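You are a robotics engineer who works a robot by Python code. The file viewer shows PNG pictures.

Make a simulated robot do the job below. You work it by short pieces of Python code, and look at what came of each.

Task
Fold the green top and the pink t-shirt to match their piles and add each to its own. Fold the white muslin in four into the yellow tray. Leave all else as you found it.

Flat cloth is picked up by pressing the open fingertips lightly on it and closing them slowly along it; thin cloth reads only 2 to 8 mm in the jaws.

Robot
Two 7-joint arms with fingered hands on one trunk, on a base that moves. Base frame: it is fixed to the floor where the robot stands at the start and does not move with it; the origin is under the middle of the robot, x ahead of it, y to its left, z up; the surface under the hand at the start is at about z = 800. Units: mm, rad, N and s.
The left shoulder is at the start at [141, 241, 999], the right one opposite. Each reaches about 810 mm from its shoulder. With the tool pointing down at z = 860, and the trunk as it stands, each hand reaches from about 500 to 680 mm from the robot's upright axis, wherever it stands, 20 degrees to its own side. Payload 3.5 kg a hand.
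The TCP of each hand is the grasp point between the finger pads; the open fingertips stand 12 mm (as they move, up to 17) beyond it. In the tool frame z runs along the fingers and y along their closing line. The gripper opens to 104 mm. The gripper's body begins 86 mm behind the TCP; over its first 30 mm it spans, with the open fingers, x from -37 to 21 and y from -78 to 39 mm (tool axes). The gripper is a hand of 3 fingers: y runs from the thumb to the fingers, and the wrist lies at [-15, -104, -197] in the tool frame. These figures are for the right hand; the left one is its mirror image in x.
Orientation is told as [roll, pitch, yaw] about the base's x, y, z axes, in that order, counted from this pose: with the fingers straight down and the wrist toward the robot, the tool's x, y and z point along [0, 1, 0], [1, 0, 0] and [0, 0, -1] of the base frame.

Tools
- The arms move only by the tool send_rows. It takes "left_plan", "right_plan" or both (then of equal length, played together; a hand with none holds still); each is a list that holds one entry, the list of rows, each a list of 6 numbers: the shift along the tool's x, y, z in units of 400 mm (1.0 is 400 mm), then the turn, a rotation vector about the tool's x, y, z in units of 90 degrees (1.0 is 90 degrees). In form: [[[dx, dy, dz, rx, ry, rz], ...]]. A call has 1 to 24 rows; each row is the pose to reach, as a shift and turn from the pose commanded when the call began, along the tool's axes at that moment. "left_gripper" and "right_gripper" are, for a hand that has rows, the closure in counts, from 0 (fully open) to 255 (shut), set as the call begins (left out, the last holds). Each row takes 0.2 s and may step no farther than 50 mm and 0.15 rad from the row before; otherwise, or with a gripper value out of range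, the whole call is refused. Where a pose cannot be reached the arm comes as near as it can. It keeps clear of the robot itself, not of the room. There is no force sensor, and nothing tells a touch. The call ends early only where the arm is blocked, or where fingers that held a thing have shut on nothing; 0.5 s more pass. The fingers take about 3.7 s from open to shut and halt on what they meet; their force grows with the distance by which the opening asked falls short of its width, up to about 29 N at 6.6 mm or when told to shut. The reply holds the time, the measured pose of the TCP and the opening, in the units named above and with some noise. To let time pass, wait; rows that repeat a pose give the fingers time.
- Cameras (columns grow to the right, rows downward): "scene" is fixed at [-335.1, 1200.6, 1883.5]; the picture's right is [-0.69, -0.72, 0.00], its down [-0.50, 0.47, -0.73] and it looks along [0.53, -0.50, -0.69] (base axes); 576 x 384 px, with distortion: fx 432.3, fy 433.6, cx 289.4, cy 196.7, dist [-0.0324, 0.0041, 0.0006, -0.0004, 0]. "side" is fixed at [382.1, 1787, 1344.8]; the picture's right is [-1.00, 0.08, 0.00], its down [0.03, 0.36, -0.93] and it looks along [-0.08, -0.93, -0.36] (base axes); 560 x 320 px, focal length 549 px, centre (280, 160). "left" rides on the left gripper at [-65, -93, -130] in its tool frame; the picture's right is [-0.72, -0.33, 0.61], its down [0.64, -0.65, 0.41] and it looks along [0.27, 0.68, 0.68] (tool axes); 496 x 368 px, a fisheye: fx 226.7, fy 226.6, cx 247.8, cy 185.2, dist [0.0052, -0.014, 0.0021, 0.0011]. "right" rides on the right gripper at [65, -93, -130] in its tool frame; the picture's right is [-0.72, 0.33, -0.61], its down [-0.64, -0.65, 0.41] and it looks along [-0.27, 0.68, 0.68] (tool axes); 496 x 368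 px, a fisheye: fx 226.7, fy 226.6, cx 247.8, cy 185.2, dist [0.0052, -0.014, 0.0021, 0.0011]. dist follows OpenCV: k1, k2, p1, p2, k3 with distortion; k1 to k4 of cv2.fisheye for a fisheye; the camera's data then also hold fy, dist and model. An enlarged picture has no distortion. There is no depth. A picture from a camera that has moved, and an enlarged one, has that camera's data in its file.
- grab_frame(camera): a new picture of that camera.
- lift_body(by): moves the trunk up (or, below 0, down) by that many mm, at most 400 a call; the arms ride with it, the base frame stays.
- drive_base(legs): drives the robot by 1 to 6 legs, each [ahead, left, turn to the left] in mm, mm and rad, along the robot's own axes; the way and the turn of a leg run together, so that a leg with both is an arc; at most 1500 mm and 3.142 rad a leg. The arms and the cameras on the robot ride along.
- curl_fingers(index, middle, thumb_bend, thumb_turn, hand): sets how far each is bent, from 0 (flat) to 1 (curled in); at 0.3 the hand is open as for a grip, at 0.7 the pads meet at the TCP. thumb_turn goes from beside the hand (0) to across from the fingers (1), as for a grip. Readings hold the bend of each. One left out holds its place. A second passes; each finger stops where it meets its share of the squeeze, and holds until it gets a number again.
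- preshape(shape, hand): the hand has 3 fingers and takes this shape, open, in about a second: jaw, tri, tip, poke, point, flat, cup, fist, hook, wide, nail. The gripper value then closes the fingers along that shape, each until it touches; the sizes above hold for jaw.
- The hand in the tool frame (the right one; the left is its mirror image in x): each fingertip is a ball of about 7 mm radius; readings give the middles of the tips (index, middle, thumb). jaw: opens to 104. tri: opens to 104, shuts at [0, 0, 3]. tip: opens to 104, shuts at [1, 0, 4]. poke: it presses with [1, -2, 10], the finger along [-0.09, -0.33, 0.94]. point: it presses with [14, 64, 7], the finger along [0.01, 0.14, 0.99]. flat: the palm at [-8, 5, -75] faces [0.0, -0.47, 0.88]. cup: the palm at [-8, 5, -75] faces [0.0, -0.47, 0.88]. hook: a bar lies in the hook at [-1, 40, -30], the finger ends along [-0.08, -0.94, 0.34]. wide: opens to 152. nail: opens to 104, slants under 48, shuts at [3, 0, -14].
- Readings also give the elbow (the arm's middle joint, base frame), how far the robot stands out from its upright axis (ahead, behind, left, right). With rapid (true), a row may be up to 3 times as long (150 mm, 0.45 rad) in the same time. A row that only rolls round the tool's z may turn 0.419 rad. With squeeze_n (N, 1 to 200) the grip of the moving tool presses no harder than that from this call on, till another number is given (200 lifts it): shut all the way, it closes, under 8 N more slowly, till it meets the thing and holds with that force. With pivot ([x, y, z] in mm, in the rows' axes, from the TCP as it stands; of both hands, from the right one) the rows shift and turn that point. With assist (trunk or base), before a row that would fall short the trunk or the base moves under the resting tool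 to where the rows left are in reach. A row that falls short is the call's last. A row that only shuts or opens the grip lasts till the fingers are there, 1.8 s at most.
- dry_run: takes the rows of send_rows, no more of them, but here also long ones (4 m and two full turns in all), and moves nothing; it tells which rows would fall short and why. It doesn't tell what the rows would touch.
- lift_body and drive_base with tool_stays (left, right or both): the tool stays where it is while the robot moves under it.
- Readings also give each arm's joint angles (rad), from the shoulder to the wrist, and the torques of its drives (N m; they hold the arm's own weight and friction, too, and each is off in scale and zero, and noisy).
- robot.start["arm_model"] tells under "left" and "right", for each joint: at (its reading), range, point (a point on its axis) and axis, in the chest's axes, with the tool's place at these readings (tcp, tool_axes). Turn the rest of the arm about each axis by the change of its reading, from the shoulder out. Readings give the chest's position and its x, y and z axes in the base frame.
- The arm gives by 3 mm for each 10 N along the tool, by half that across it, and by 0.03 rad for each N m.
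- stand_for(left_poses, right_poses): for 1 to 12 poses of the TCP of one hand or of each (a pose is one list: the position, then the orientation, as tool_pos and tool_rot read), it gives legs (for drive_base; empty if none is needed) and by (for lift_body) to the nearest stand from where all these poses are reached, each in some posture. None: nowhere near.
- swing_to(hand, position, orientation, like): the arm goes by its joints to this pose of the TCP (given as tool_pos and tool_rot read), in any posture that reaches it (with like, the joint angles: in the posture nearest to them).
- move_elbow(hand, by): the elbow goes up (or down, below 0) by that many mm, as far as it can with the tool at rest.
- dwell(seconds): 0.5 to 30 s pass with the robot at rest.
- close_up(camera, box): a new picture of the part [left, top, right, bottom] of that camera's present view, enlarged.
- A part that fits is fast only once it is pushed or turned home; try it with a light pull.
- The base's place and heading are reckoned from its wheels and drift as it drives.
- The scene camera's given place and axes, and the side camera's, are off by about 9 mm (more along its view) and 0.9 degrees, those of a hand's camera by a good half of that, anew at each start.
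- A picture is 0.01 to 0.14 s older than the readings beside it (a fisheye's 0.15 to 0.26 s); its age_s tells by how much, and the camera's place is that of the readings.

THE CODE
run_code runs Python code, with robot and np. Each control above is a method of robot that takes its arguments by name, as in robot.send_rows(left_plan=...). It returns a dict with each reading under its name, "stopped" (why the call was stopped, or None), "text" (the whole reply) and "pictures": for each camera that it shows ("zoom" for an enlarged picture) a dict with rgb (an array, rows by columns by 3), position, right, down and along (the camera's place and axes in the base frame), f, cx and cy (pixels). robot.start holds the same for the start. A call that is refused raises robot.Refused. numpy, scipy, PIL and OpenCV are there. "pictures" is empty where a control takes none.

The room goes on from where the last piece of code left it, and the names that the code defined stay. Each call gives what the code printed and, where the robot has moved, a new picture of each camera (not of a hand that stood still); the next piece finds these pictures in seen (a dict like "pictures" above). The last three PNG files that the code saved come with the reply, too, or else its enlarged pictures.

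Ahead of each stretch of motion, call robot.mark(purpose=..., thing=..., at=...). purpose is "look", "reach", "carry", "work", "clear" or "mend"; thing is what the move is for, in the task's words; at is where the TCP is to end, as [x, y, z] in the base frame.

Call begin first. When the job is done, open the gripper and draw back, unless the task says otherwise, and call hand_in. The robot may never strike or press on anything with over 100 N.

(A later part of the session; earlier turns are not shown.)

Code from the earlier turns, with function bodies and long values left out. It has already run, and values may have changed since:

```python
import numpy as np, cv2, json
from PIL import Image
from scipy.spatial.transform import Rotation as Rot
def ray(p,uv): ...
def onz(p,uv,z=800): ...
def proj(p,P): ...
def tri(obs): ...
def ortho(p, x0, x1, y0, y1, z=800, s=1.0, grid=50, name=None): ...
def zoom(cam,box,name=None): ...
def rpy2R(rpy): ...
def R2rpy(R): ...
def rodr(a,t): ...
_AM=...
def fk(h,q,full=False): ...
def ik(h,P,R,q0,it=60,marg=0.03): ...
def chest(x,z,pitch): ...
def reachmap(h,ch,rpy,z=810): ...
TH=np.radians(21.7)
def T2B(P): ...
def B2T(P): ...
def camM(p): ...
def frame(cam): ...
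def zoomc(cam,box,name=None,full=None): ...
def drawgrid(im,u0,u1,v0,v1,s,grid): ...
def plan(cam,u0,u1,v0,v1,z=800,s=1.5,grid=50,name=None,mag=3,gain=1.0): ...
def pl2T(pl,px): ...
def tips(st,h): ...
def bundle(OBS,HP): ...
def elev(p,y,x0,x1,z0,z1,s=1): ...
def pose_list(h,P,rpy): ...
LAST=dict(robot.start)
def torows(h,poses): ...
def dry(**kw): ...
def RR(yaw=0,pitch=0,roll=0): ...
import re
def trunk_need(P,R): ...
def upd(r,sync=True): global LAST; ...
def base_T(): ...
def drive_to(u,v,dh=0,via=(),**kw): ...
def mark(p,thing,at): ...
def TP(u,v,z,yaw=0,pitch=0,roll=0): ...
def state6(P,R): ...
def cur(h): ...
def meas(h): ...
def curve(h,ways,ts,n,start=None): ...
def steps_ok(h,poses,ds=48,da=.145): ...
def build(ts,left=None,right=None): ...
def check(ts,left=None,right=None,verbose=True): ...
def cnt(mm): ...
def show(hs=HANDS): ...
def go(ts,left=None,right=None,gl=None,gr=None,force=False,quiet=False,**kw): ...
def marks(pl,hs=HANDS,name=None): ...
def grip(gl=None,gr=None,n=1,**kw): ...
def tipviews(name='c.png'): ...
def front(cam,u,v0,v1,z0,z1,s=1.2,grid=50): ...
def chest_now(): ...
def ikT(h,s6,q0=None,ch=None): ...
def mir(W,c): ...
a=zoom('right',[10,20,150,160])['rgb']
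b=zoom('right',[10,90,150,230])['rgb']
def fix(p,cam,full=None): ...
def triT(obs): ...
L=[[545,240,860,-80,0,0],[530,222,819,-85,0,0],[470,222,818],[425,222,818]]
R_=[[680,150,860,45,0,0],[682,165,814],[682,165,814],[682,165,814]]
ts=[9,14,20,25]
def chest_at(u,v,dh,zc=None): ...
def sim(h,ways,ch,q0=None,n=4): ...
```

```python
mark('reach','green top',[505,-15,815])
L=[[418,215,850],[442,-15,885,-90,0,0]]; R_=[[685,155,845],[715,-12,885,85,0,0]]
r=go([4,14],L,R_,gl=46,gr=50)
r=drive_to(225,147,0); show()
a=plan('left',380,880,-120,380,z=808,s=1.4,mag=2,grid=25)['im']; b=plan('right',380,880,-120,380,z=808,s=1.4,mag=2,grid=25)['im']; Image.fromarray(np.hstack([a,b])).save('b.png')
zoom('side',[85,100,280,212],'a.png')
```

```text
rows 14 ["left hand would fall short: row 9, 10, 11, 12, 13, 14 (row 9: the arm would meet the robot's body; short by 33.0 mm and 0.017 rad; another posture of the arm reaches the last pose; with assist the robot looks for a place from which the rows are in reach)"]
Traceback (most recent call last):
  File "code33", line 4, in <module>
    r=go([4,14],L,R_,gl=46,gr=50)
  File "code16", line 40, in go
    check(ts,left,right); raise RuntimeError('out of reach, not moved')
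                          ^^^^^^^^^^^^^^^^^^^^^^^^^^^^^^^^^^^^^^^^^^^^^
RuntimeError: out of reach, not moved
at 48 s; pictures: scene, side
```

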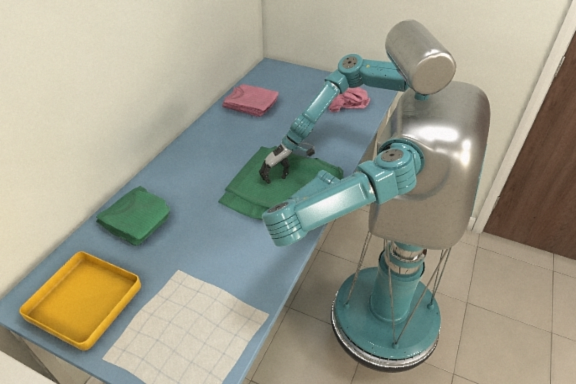

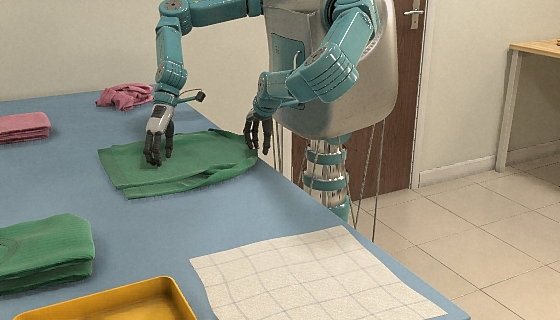

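```python
def short(ts,left=None,right=None):
    pl=build(ts,left,right); n=len(next(iter(pl.values())))
    idx=np.unique(np.round(np.linspace(0,n-1,min(n,24))).astype(int))
    t=dry(**{h:[p[i] for i in idx] for h,p in pl.items()})['text']
    return 'OK' if 'every row' in t else ' || '.join(re.sub(r'; (another|the last|with assist).*','',l) for l in t.split('\n') if 'fingertips' not in l)
for x in (290,310,330,350):
    for yw in(-90,-105):
        u=162+x
        print(x,yw,short([3,10,13,17,21],[[430,215,850],[u,-15,870,yw,0,0],[u,-15,815],[u,45,865,yw,-20],[u,95,835,yw,-40]]))
```

```text
290 -90 OK
290 -105 OK
310 -90 OK
310 -105 OK
330 -90 OK
330 -105 left hand would fall short: row 16, 17, 18, 19, 20, 21, 22 (row 16: the arm would meet the other arm; short by 4.0 mm and 0.017 rad
350 -90 OK
350 -105 left hand would fall short: row 11, 12, 13, 14, 15, 16, 17, 18, 19, 20, 21, 22, 23 (row 11: the arm would meet the other arm; short by 12.0 mm and 0.017 rad
at 48 s; pictures: scene, side
```

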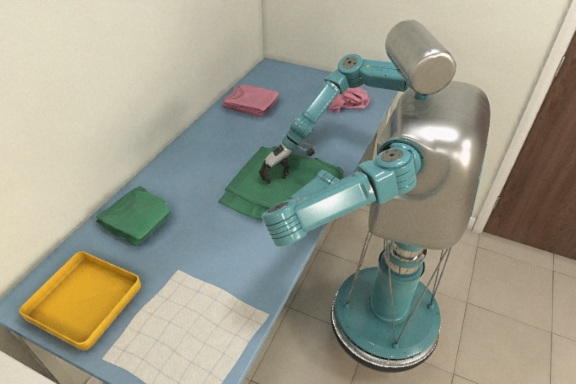

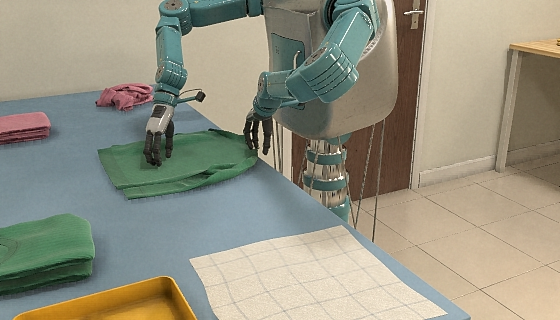

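```python
mark('reach','green top',[510,-15,815])
L=[[424,215,850],[452,120,875,-88,0,0],[456,-15,875,-90,0,0]]; R_=[[685,155,845],[715,60,875,70,0,0],[722,-12,875,88,0,0]]
r=go([4,9,15],L,R_,gl=46,gr=50)
r=drive_to(217,146,0); show()
a=plan('left',380,880,-120,380,z=808,s=1.4,mag=2,grid=25)['im']; b=plan('right',380,880,-120,380,z=808,s=1.4,mag=2,grid=25)['im']; Image.fromarray(np.hstack([a,b])).save('b.png')
zoom('side',[85,100,280,212],'a.png')
```

```text
left at [455.8, -15.3, 875.8, -90.1, 0.1, -0.1] err [-0.2, -0.3, 0.8] gap 46.0 tips [[-5.9, 29.6, 3.0], [11.0, 29.9, 3.8], [-0.5, -30.6, 2.3]] elbow [526.0, 360.0, 1115.0]
right at [721.2, -12.9, 874.5, 88.0, -0.3, 0.0] err [-0.8, -0.9, -0.5] gap 49.5 tips [[6.0, 31.8, 4.5], [-11.0, 31.5, 4.1], [-0.5, -33.3, 3.5]] elbow [493.0, -247.0, 1137.0]
base [2.149e+02 1.454e+02 1.000e-01] stopped None
left at [509.1, -14.1, 875.9, -90.1, 0.1, -0.1] err [0.0, 0.0, 0.0] gap 46.0 tips [[-5.9, 29.6, 3.0], [11.0, 29.9, 3.8], [-0.5, -30.6, 2.3]] elbow [581.0, 361.0, 1115.0]
right at [774.3, -11.8, 875.1, 88.0, -0.3, 0.0] err [0.0, 0.0, 0.0] gap 49.5 tips [[6.0, 31.8, 4.5], [-11.0, 31.5, 4.1], [-0.5, -33.3, 3.5]] elbow [546.0, -245.0, 1137.0]
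at 53 s; pictures: scene, right, left, side, b.png, a.png
```

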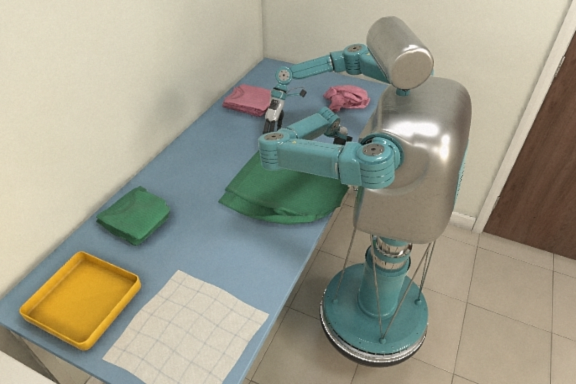

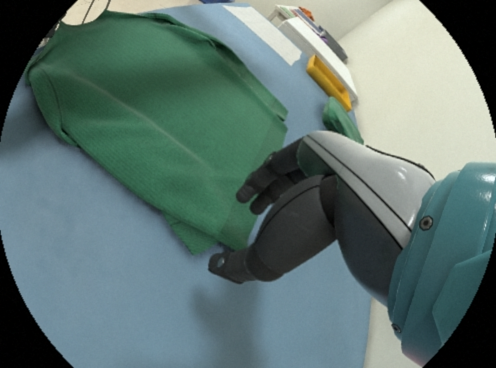

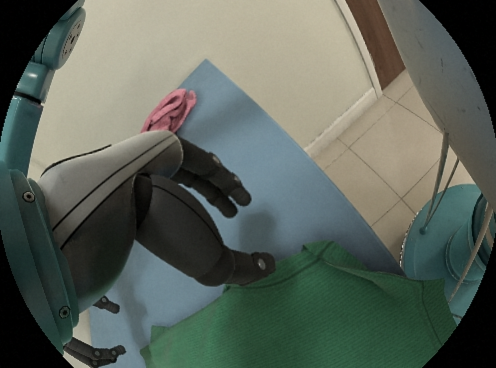

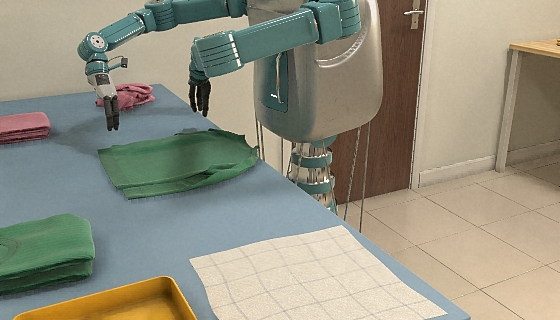

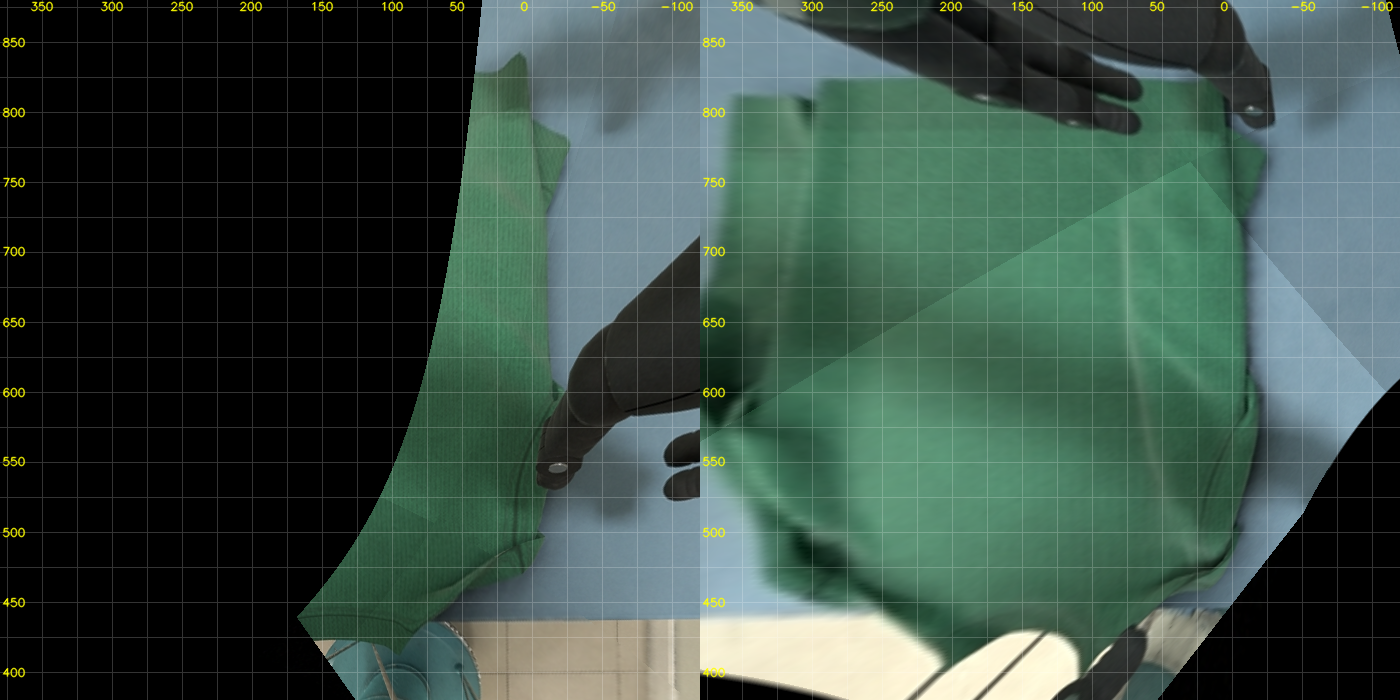

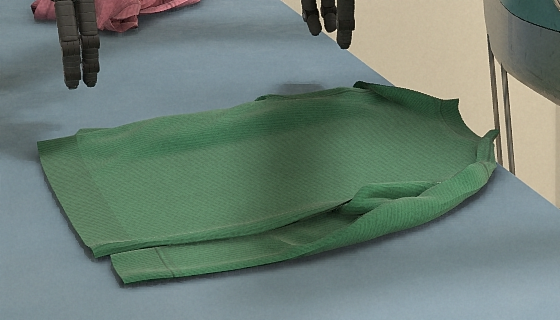

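```python
r=go([5,9],[[510,2,832,-90,2,0],[510,3,811.5]],[[766,-7,832,88,-2.5,0],[766,-7,811.5]])
r=go([8,10],[[510,18,812],[510,19,812]],[[766,11,812],[766,12,812]],gl=0,gr=0)
tipviews(); zoom('side',[85,85,280,197],'a.png')
```

```text
left at [510.5, 2.5, 812.7, -90.1, 1.7, -0.2] err [0.5, -0.5, 1.2] gap 46.0 tips [[-5.9, 29.6, 3.0], [11.0, 29.9, 3.8], [-0.1, -31.8, 3.4]] elbow [571.0, 369.0, 1080.0]
right at [766.8, -6.7, 813.7, 88.0, -2.4, -0.3] err [0.8, 0.3, 2.2] gap 49.7 tips [[6.0, 31.8, 4.5], [-10.3, 30.5, 3.9], [-0.5, -33.3, 3.5]] elbow [540.0, -238.0, 1098.0]
left at [510.3, 17.4, 813.7, -90.2, 1.8, -0.1] err [0.3, -1.6, 1.7] gap 0.0 tips [[-7.5, 3.0, 4.5], [10.9, 0.1, 4.2], [-1.6, -12.7, 4.3]] elbow [571.0, 384.0, 1082.0]
right at [766.9, 11.7, 814.9, 88.0, -2.4, -0.0] err [0.9, -0.3, 2.9] gap 0.0 tips [[5.6, 3.8, 5.1], [-14.1, 4.4, 3.6], [0.2, -9.8, 3.8]] elbow [547.0, -227.0, 1101.0]
at 61 s; pictures: scene, right, left, side, c.png, a.png
```

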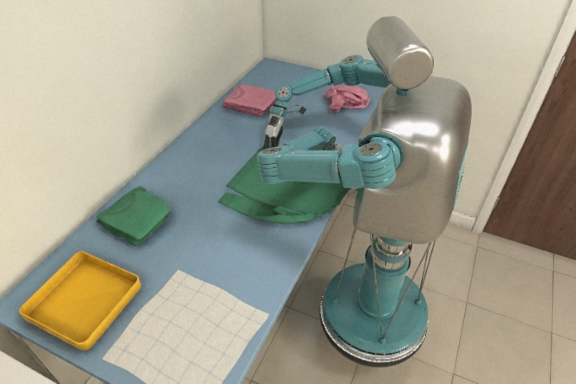

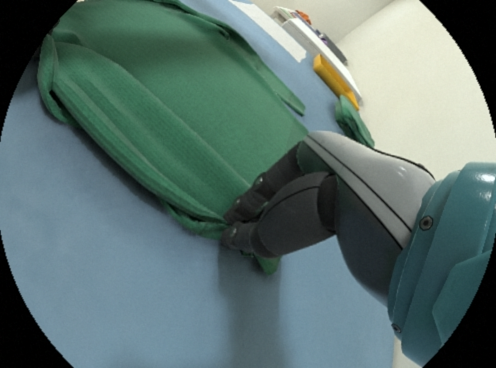

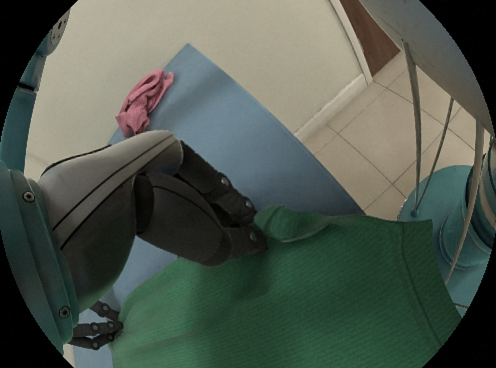

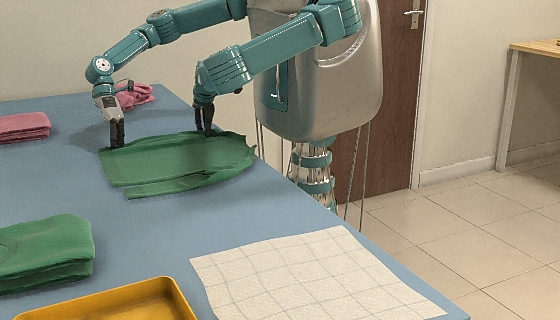

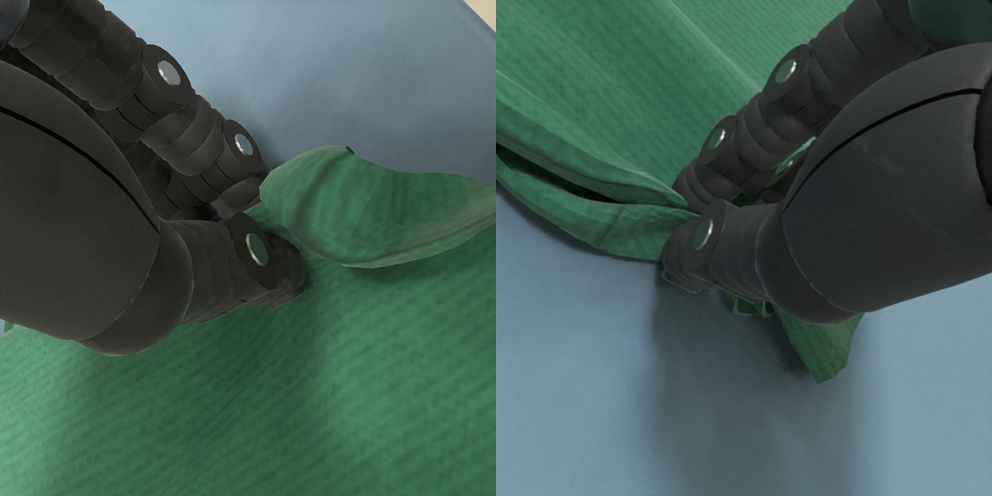

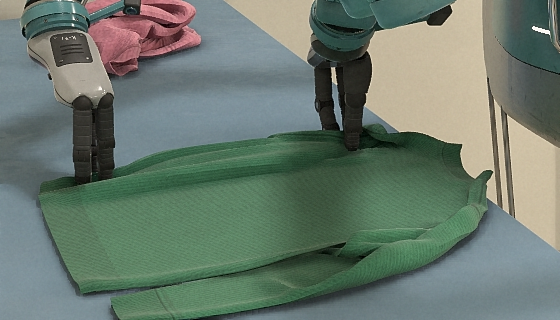

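```python
mark('work','green top',[640,98,836])
L=[[510,28,852,-90,-8,0],[510,62,866,-90,-24,0],[510,98,836,-90,-40,0]]
R_=[[766,22,852,88,8,0],[766,58,866,88,24,0],[766,96,836,88,40,0]]
ts=[5,10,16]
if check(ts,L,R_):
    r=go(ts,L,R_)
    zoom('side',[85,85,280,197],'a.png')
    a=plan('left',380,880,-120,380,z=808,s=1.4,mag=2,grid=25)['im']; b=plan('right',380,880,-120,380,z=808,s=1.4,mag=2,grid=25)['im']; Image.fromarray(np.hstack([a,b])).save('b.png')
```

```text
rows 16 OK
left at [511.0, 98.3, 836.2, -90.1, -39.8, -0.2] err [1.0, 0.3, 0.2] gap 0.0 tips [[-7.5, 3.0, 4.5], [11.1, -0.7, 3.3], [-1.6, -12.7, 4.3]] elbow [498.0, 553.0, 1046.0]
right at [766.7, 97.1, 835.7, 88.1, 40.0, -0.2] err [0.7, 1.1, -0.3] gap 0.0 tips [[5.6, 3.8, 5.1], [-12.0, 5.1, 4.9], [0.2, -9.8, 3.8]] elbow [580.0, -31.0, 1137.0]
at 65 s; pictures: scene, right, left, side, a.png, b.png
```

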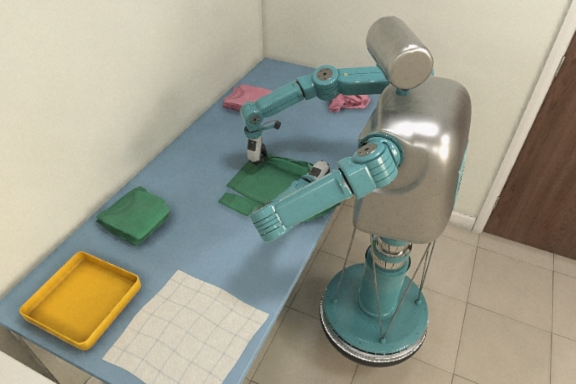

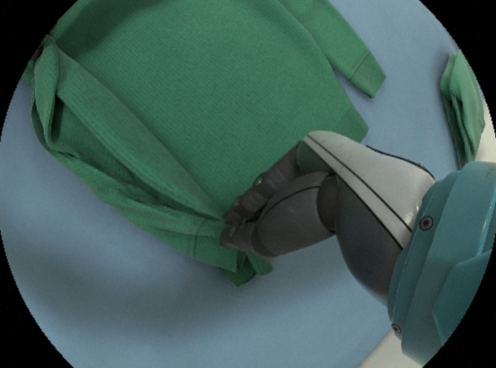

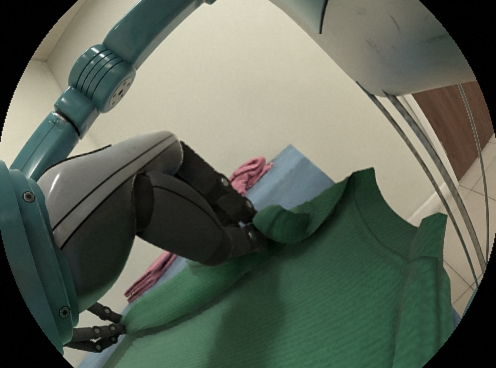

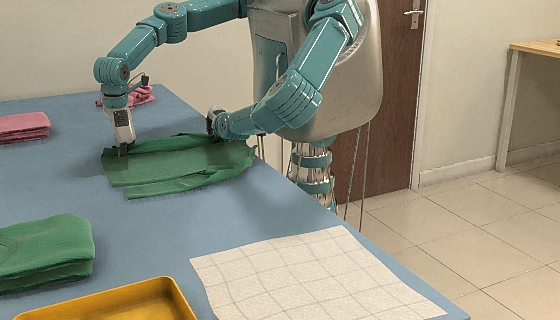

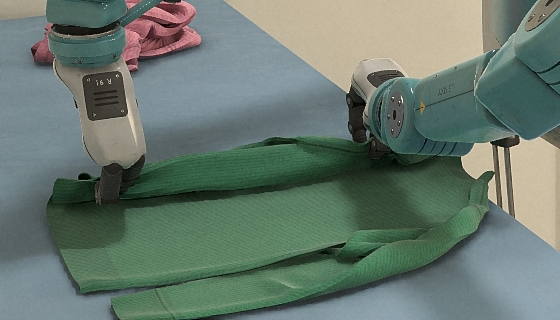

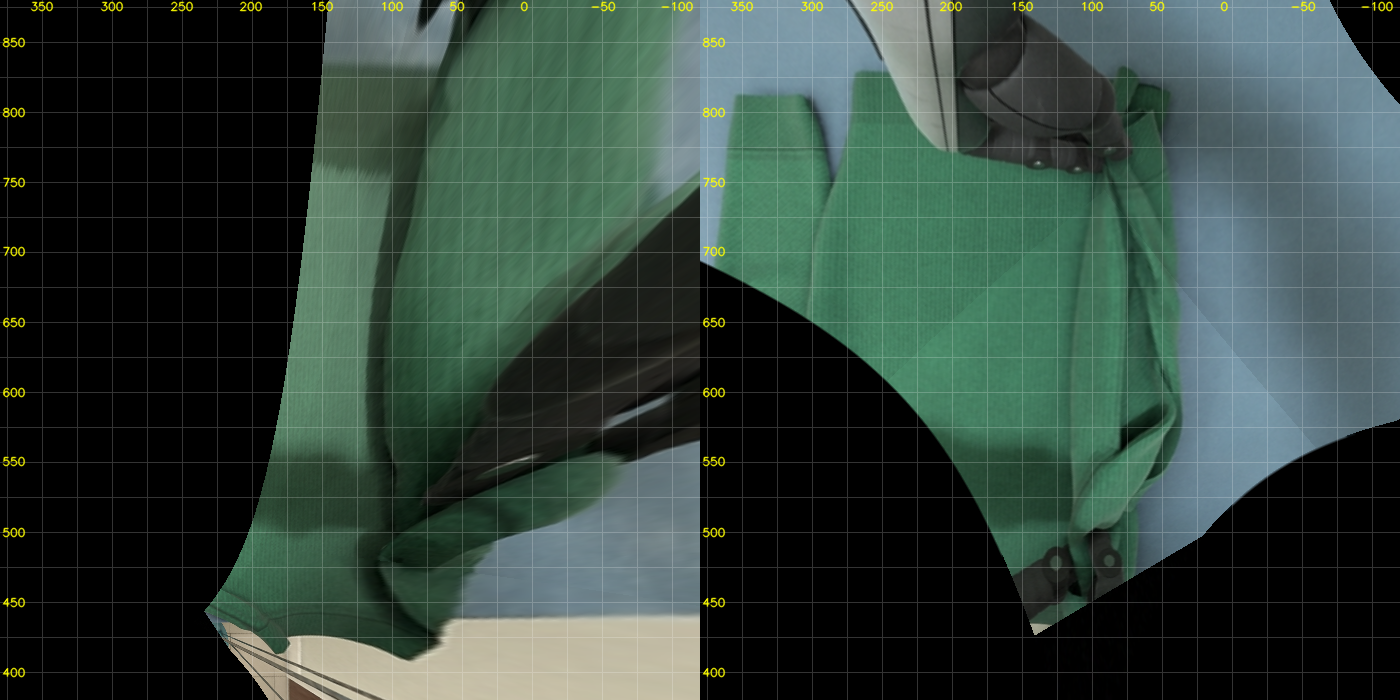

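```python
mark('work','green top',[640,114,828])
L=[[510,112,828,-90,-42,0]]; R_=[[766,116,828,88,40,0]]
if check([5],L,R_):
    r=go([5],L,R_)
    zoom('side',[85,85,280,197],'a.png')
    plan('right',380,880,-120,380,z=812,s=1.6,mag=2,grid=25,name='b.png')
```

```text
rows 5 OK
left at [510.4, 111.7, 827.5, -90.3, -42.0, 0.1] err [0.4, -0.3, -0.5] gap 0.0 tips [[-7.5, 3.0, 4.5], [11.1, -0.7, 3.3], [-1.6, -12.7, 4.3]] elbow [491.0, 561.0, 1045.0]
right at [767.3, 116.6, 827.7, 88.0, 40.0, -0.2] err [1.3, 0.6, -0.3] gap 0.0 tips [[5.6, 3.8, 5.1], [-12.0, 5.1, 4.9], [0.2, -9.8, 3.8]] elbow [568.0, -0.0, 1120.0]
at 67 s; pictures: scene, right, left, side, a.png, b.png
```

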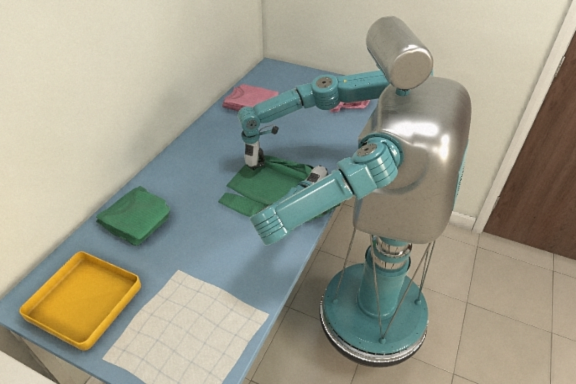

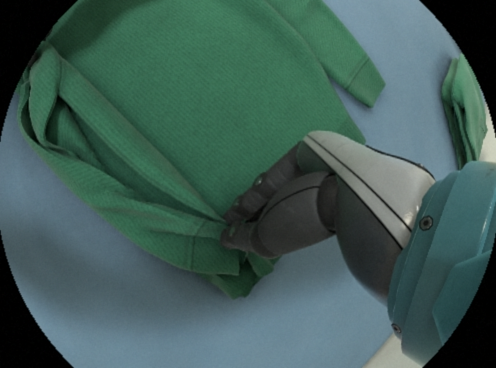

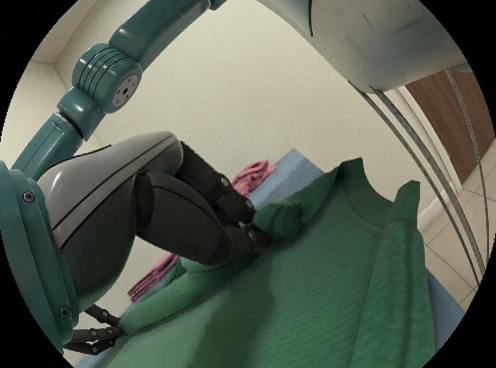

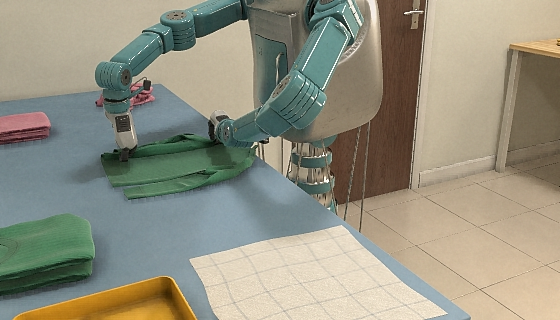

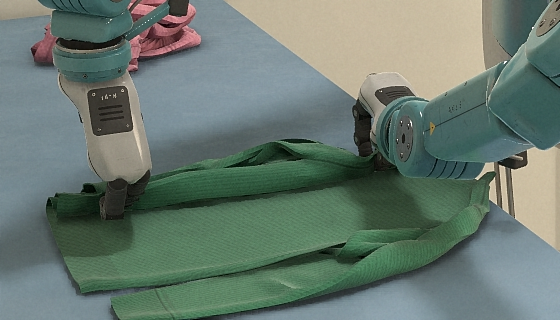

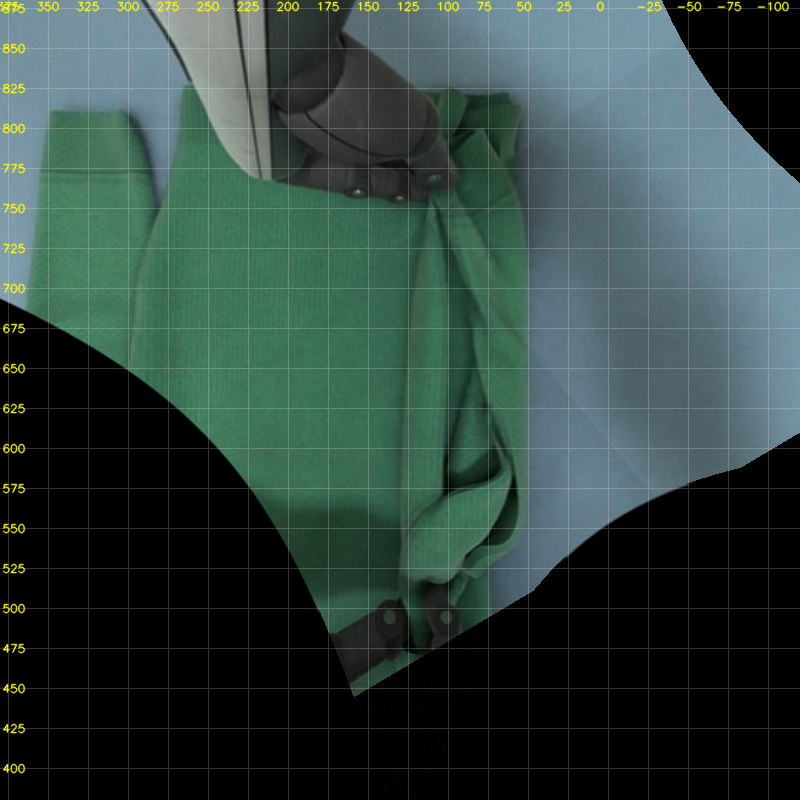

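```python
L=[[510,115,833],[510,150,880,-90,-25,0],[600,330,900,-80,0,0],[783,340,880,-88,0,0]]
R_=[[766,119,833],[760,135,885,88,20,0],[660,60,905,85,0,0],[545,200,900,90,0,0]]
L.append([785,340,875]); R_.append([538,325,880])
ts=[4,9,18,27,33]
print(short(ts,L,R_))
L2=L+[[785,340,812],[785,240,905,-88,20],[785,140,835,-88,38]]; R2=R_+[[538,325,812],[538,235,905,90,-20],[538,140,838,90,-40]]
print(short(ts+[38,48,58],L2,R2))
```

```text
OK
left hand would fall short: row 23, 24 (row 23: the arm is stretched; short by 17.0 mm and 0.035 rad
at 67 s; pictures: scene, side
```

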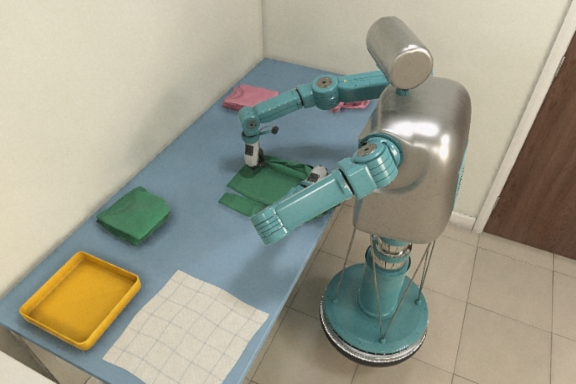

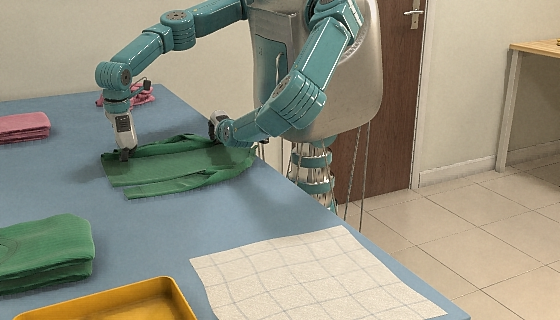

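```python
mark('reach','green top',[660,335,812])
r=go(ts,L,R_,gl=42,gr=42)
zoom('side',[85,85,280,197],'a.png')
a=plan('left',380,880,-30,430,z=810,s=1.5,mag=2,grid=25)['im']; b=plan('right',380,880,-30,430,z=810,s=1.5,mag=2,grid=25)['im']; Image.fromarray(np.hstack([a,b])).save('b.png')
```

```text
left at [785.7, 340.4, 874.7, -88.0, -0.2, -0.2] err [0.7, 0.4, -0.3] gap 40.7 tips [[-6.5, 28.8, 3.6], [10.2, 27.5, 3.8], [-0.1, -29.5, 4.7]] elbow [547.0, 538.0, 1154.0]
right at [539.0, 325.7, 879.8, 89.9, 0.2, 0.0] err [1.0, 0.7, -0.2] gap 42.3 tips [[5.9, 28.0, 3.7], [-10.4, 28.0, 4.2], [-0.2, -28.5, 2.8]] elbow [565.0, -58.0, 1068.0]
at 75 s; pictures: scene, right, left, side, a.png, b.png
```

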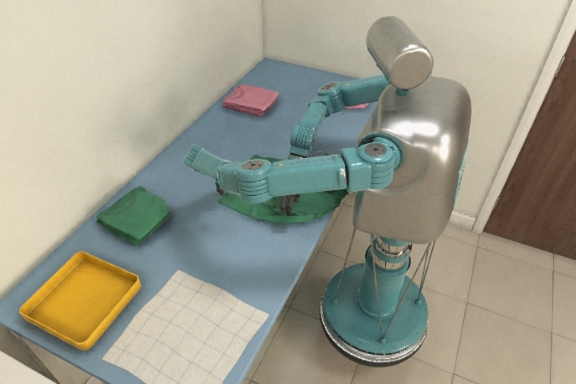

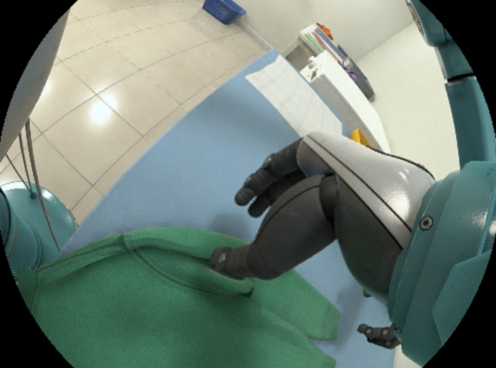

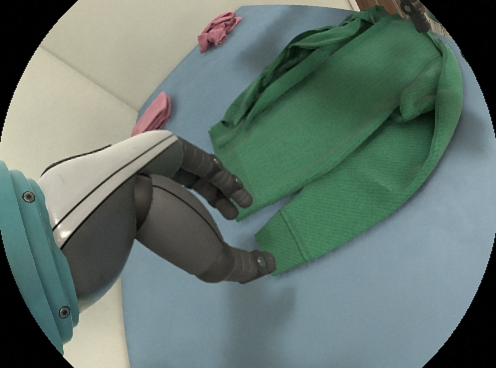

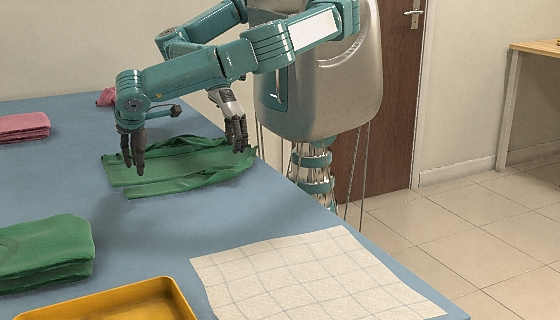

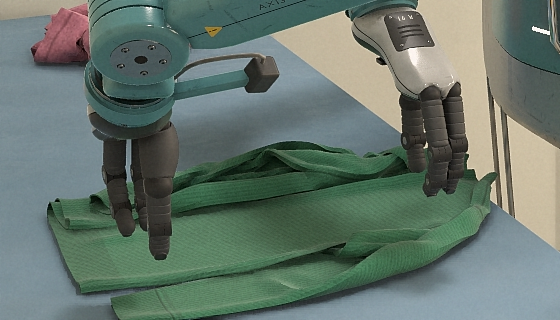

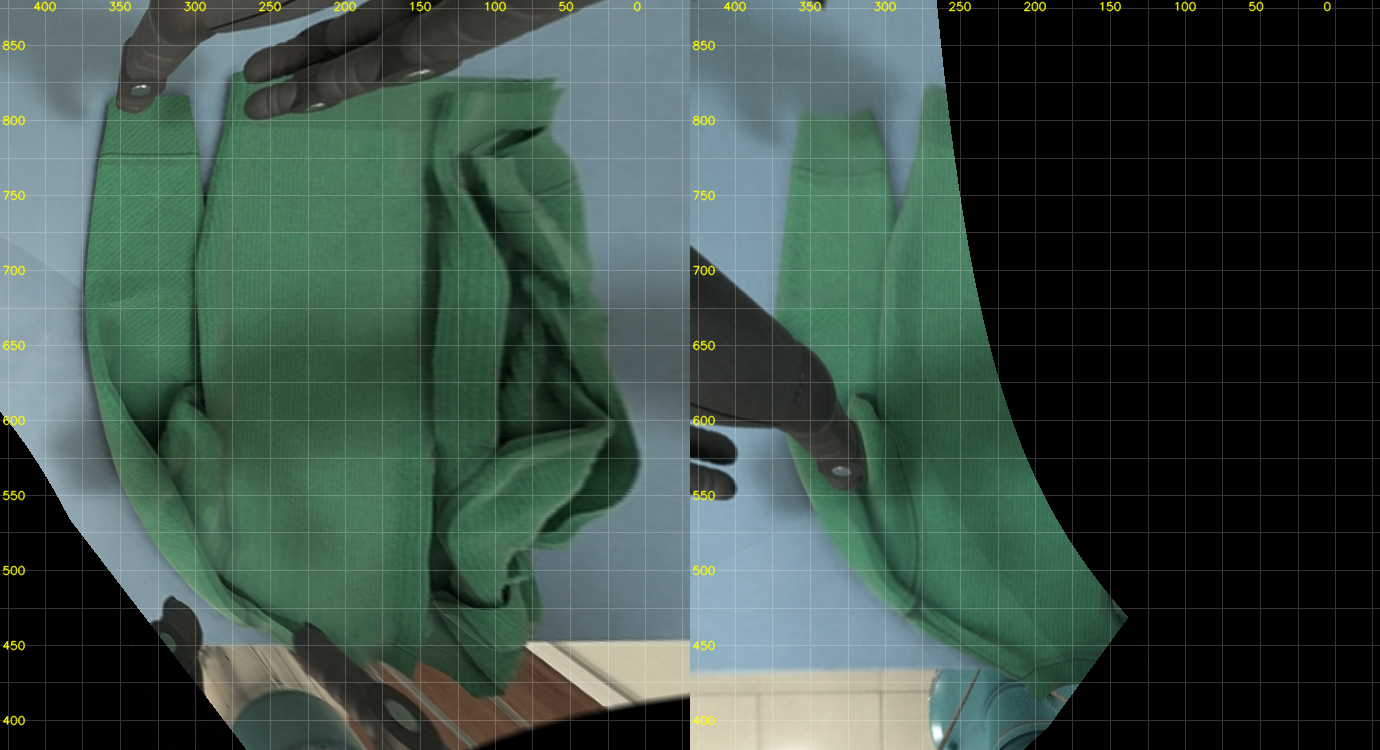

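```python
r=go([5,9],[[772,345,832,-88,-1,0],[772,345,811.5]],[[535,326,835,90,3,0],[535,326,812]])
r=go([8,10],[[772,329,812],[772,328,812]],[[535,308,812],[535,307,812]],gl=0,gr=0)
tipviews(); zoom('side',[85,85,280,217],'a.png')
L=[[772,320,860,-88,6],[774,240,905,-88,18],[775,165,870,-88,30],[775,140,836,-88,33]]; R_=[[535,300,860,90,-8],[533,235,900,90,-22],[532,175,868,90,-36],[532,152,840,90,-42]]
print(short([5,11,17,21],L,R_))
```

```text
left at [772.6, 344.4, 812.7, -88.0, -1.2, 0.3] err [0.6, -0.6, 1.2] gap 41.6 tips [[-6.5, 28.8, 3.6], [10.2, 27.5, 3.8], [0.1, -29.2, 2.7]] elbow [542.0, 537.0, 1122.0]
right at [535.9, 327.0, 813.5, 89.9, 2.8, 0.0] err [0.9, 1.0, 1.5] gap 42.3 tips [[5.9, 28.0, 3.7], [-10.4, 28.0, 4.2], [-0.2, -28.5, 2.8]] elbow [544.0, -47.0, 1032.0]
left at [772.9, 328.3, 813.3, -87.9, -1.2, 0.3] err [0.9, 0.3, 1.3] gap 0.0 tips [[-6.4, 4.7, 3.8], [10.1, -0.3, 3.6], [-0.8, -8.7, 4.5]] elbow [546.0, 531.0, 1122.0]
right at [536.0, 308.3, 812.7, 89.9, 3.0, 0.0] err [1.0, 1.3, 0.7] gap 0.0 tips [[5.9, 3.8, 3.6], [-12.4, 1.2, 3.8], [-0.3, -8.8, 2.5]] elbow [547.0, -65.0, 1031.0]
OK
at 83 s; pictures: scene, right, left, side, c.png, a.png
```

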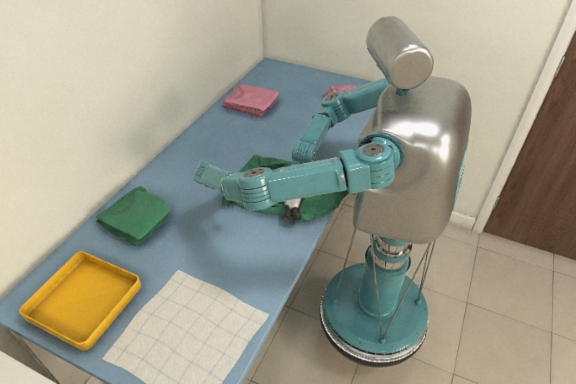

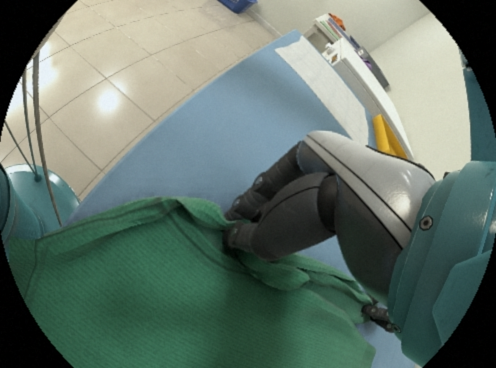

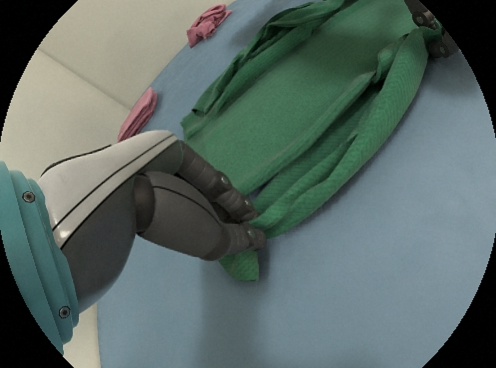

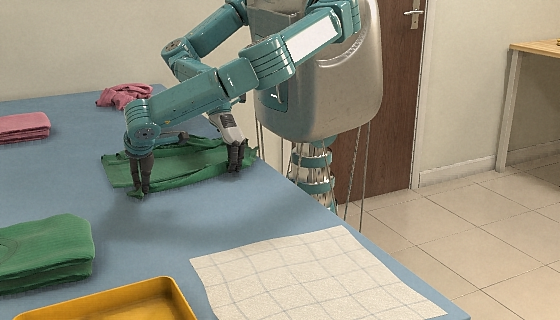

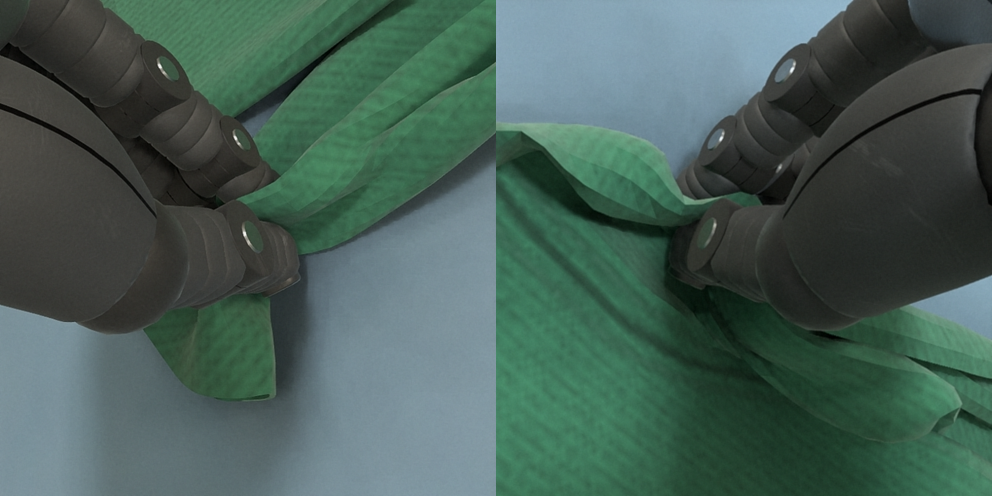

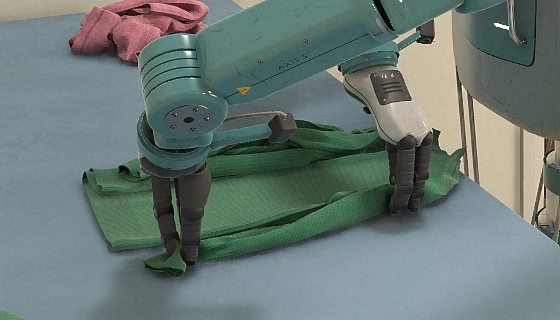

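```python
mark('work','green top',[655,160,838])
L=[[772,320,860,-88,6],[776,245,900,-88,18],[780,180,870,-88,30],[780,158,838,-88,33]]; R_=[[535,300,858,90,-8],[533,240,890,90,-22],[532,185,866,90,-34],[532,166,840,90,-38]]
r=go([5,11,16,20],L,R_)
zoom('side',[85,85,280,217],'a.png')
plan('left',380,880,-30,430,z=815,s=1.5,mag=2,grid=25,name='b.png')
```

```text
left at [780.1, 158.6, 837.8, -88.1, 32.8, -0.1] err [0.1, 0.6, -0.2] gap 0.0 tips [[-6.4, 4.7, 3.8], [10.1, -0.3, 3.6], [0.0, -9.1, 3.6]] elbow [566.0, 285.0, 1128.0]
right at [532.6, 166.8, 840.0, 90.1, -38.0, -0.3] err [0.6, 0.8, 0.0] gap 0.0 tips [[5.9, 3.8, 3.6], [-11.7, 2.6, 6.0], [-0.3, -8.8, 2.5]] elbow [433.0, -284.0, 997.0]
at 88 s; pictures: scene, right, left, side, a.png, b.png
```

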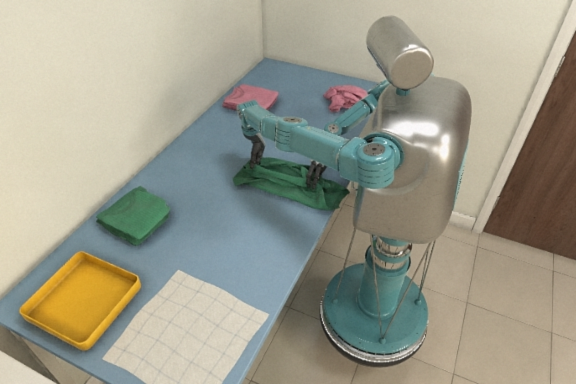

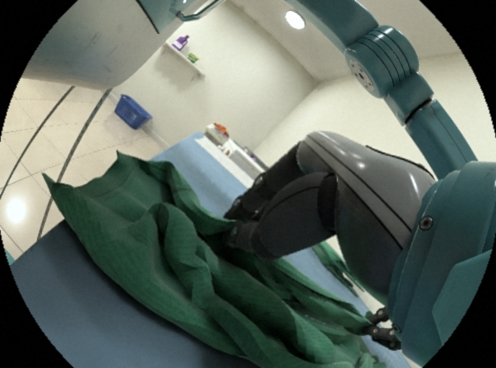

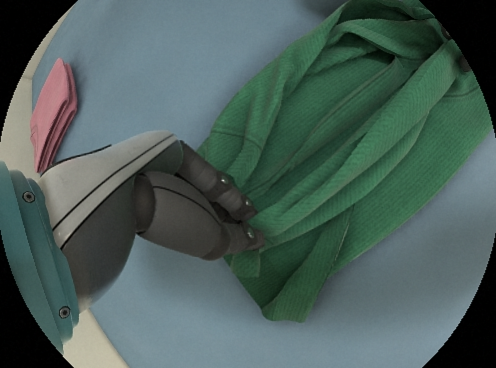

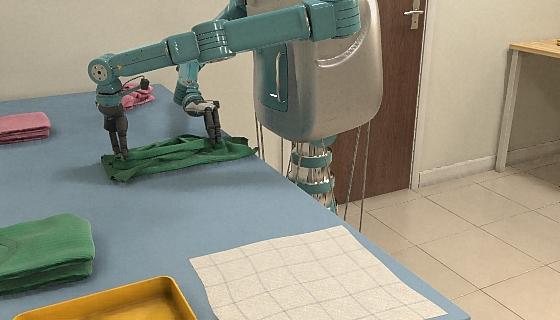

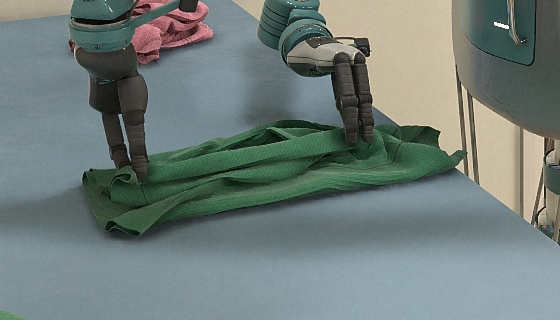

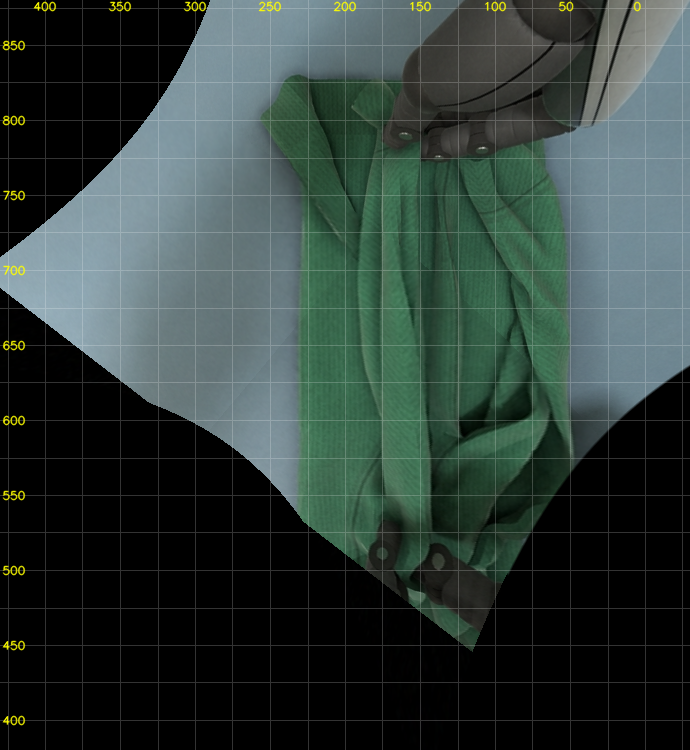

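```python
mark('clear','green top',[800,285,880])
L=[[780,160,838],[782,175,885,-88,20],[795,285,885,-88,0,0]]; R_=[[532,166,840],[532,150,890,90,-28],[545,40,920,80,0,0]]
r=go([4,9,16],L,R_,gl=32,gr=32)
zoom('side',[85,110,280,222],'a.png')
a=plan('left',380,880,-30,330,z=815,s=1.5,mag=2,grid=25)['im']; b=plan('right',380,880,-30,330,z=815,s=1.5,mag=2,grid=25)['im']; Image.fromarray(np.hstack([a,b])).save('b.png')
```

```text
left at [795.6, 285.4, 884.7, -88.0, 0.0, -0.2] err [0.6, 0.4, -0.3] gap 32.0 tips [[-6.2, 23.0, 3.9], [10.8, 22.5, 4.1], [0.0, -24.9, 3.3]] elbow [555.0, 508.0, 1112.0]
right at [546.1, 41.0, 920.5, 79.9, -0.2, 0.1] err [1.1, 1.0, 0.5] gap 32.2 tips [[6.0, 22.3, 3.9], [-11.2, 23.1, 4.2], [0.1, -24.3, 2.5]] elbow [473.0, -334.0, 1157.0]
at 93 s; pictures: scene, right, left, side, a.png, b.png
```

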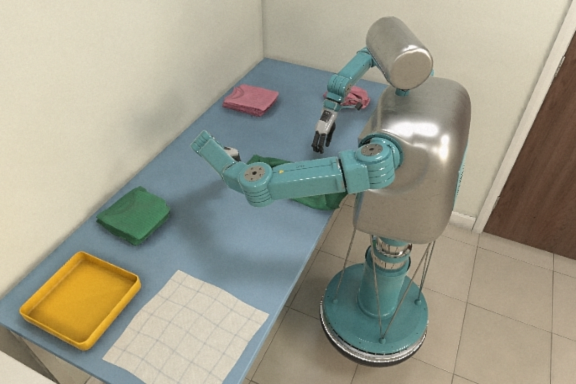

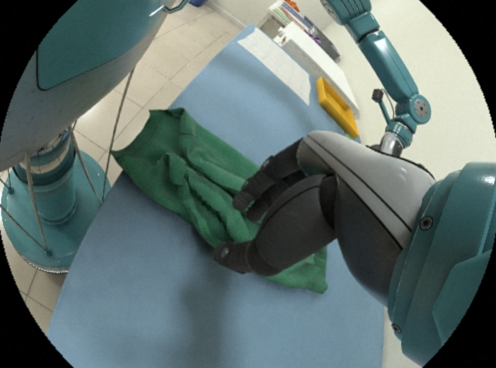

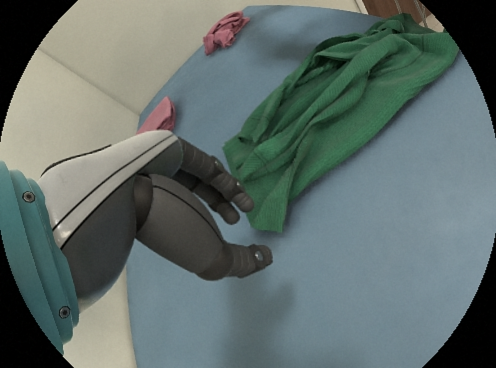

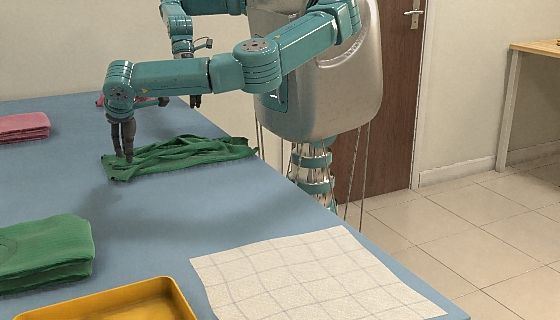

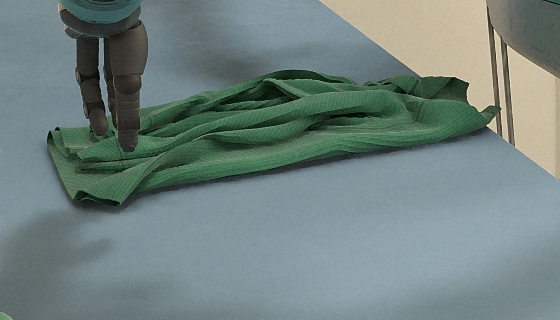

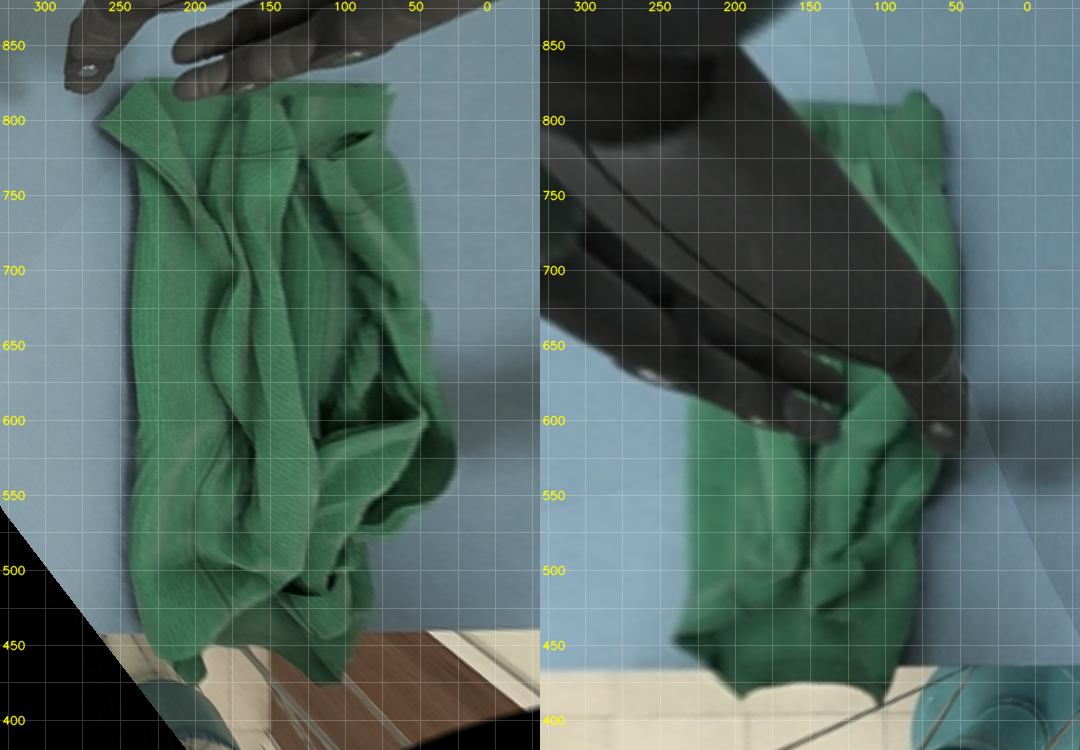

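```python
def sideel(v,u0,u1,z0,z1,s=2.5,box=None,cam='side'):
    full=frame(cam); pf=fix(full,cam)
    H=int((z1-z0)*s); W=int((u1-u0)*s)
    Z,U=np.meshgrid(z1-(np.arange(H)+.5)/s,u1-(np.arange(W)+.5)/s,indexing='ij')
    P=T2B(np.stack([U.ravel(),np.full(Z.size,float(v)),Z.ravel()],1))
    q=proj(pf,P); a=np.maximum(q.min(0)-2,0); b=np.minimum(q.max(0)+2,np.array(full['rgb'].shape[1::-1]))
    zp=fix(zoom(cam,[a[0],a[1],b[0],b[1]]),cam,full); uv=proj(zp,P).astype(np.float32)
    im=cv2.remap(zp['rgb'],uv[:,0].reshape(H,W),uv[:,1].reshape(H,W),cv2.INTER_CUBIC)
    return drawgrid(im,z0,z1,u0,u1,s,20)
Image.fromarray(np.vstack([sideel(55,400,850,720,880),sideel(160,400,850,760,880)])).save('a.png')
a=zoom('left',[215,0,465,250])['rgb']; b=zoom('right',[100,90,290,280])['rgb']; Image.fromarray(np.clip(np.hstack([a,b])*1.3,0,255).astype(np.uint8)).save('b.png')
```

```text
at 93 s; pictures: a.png, b.png
```

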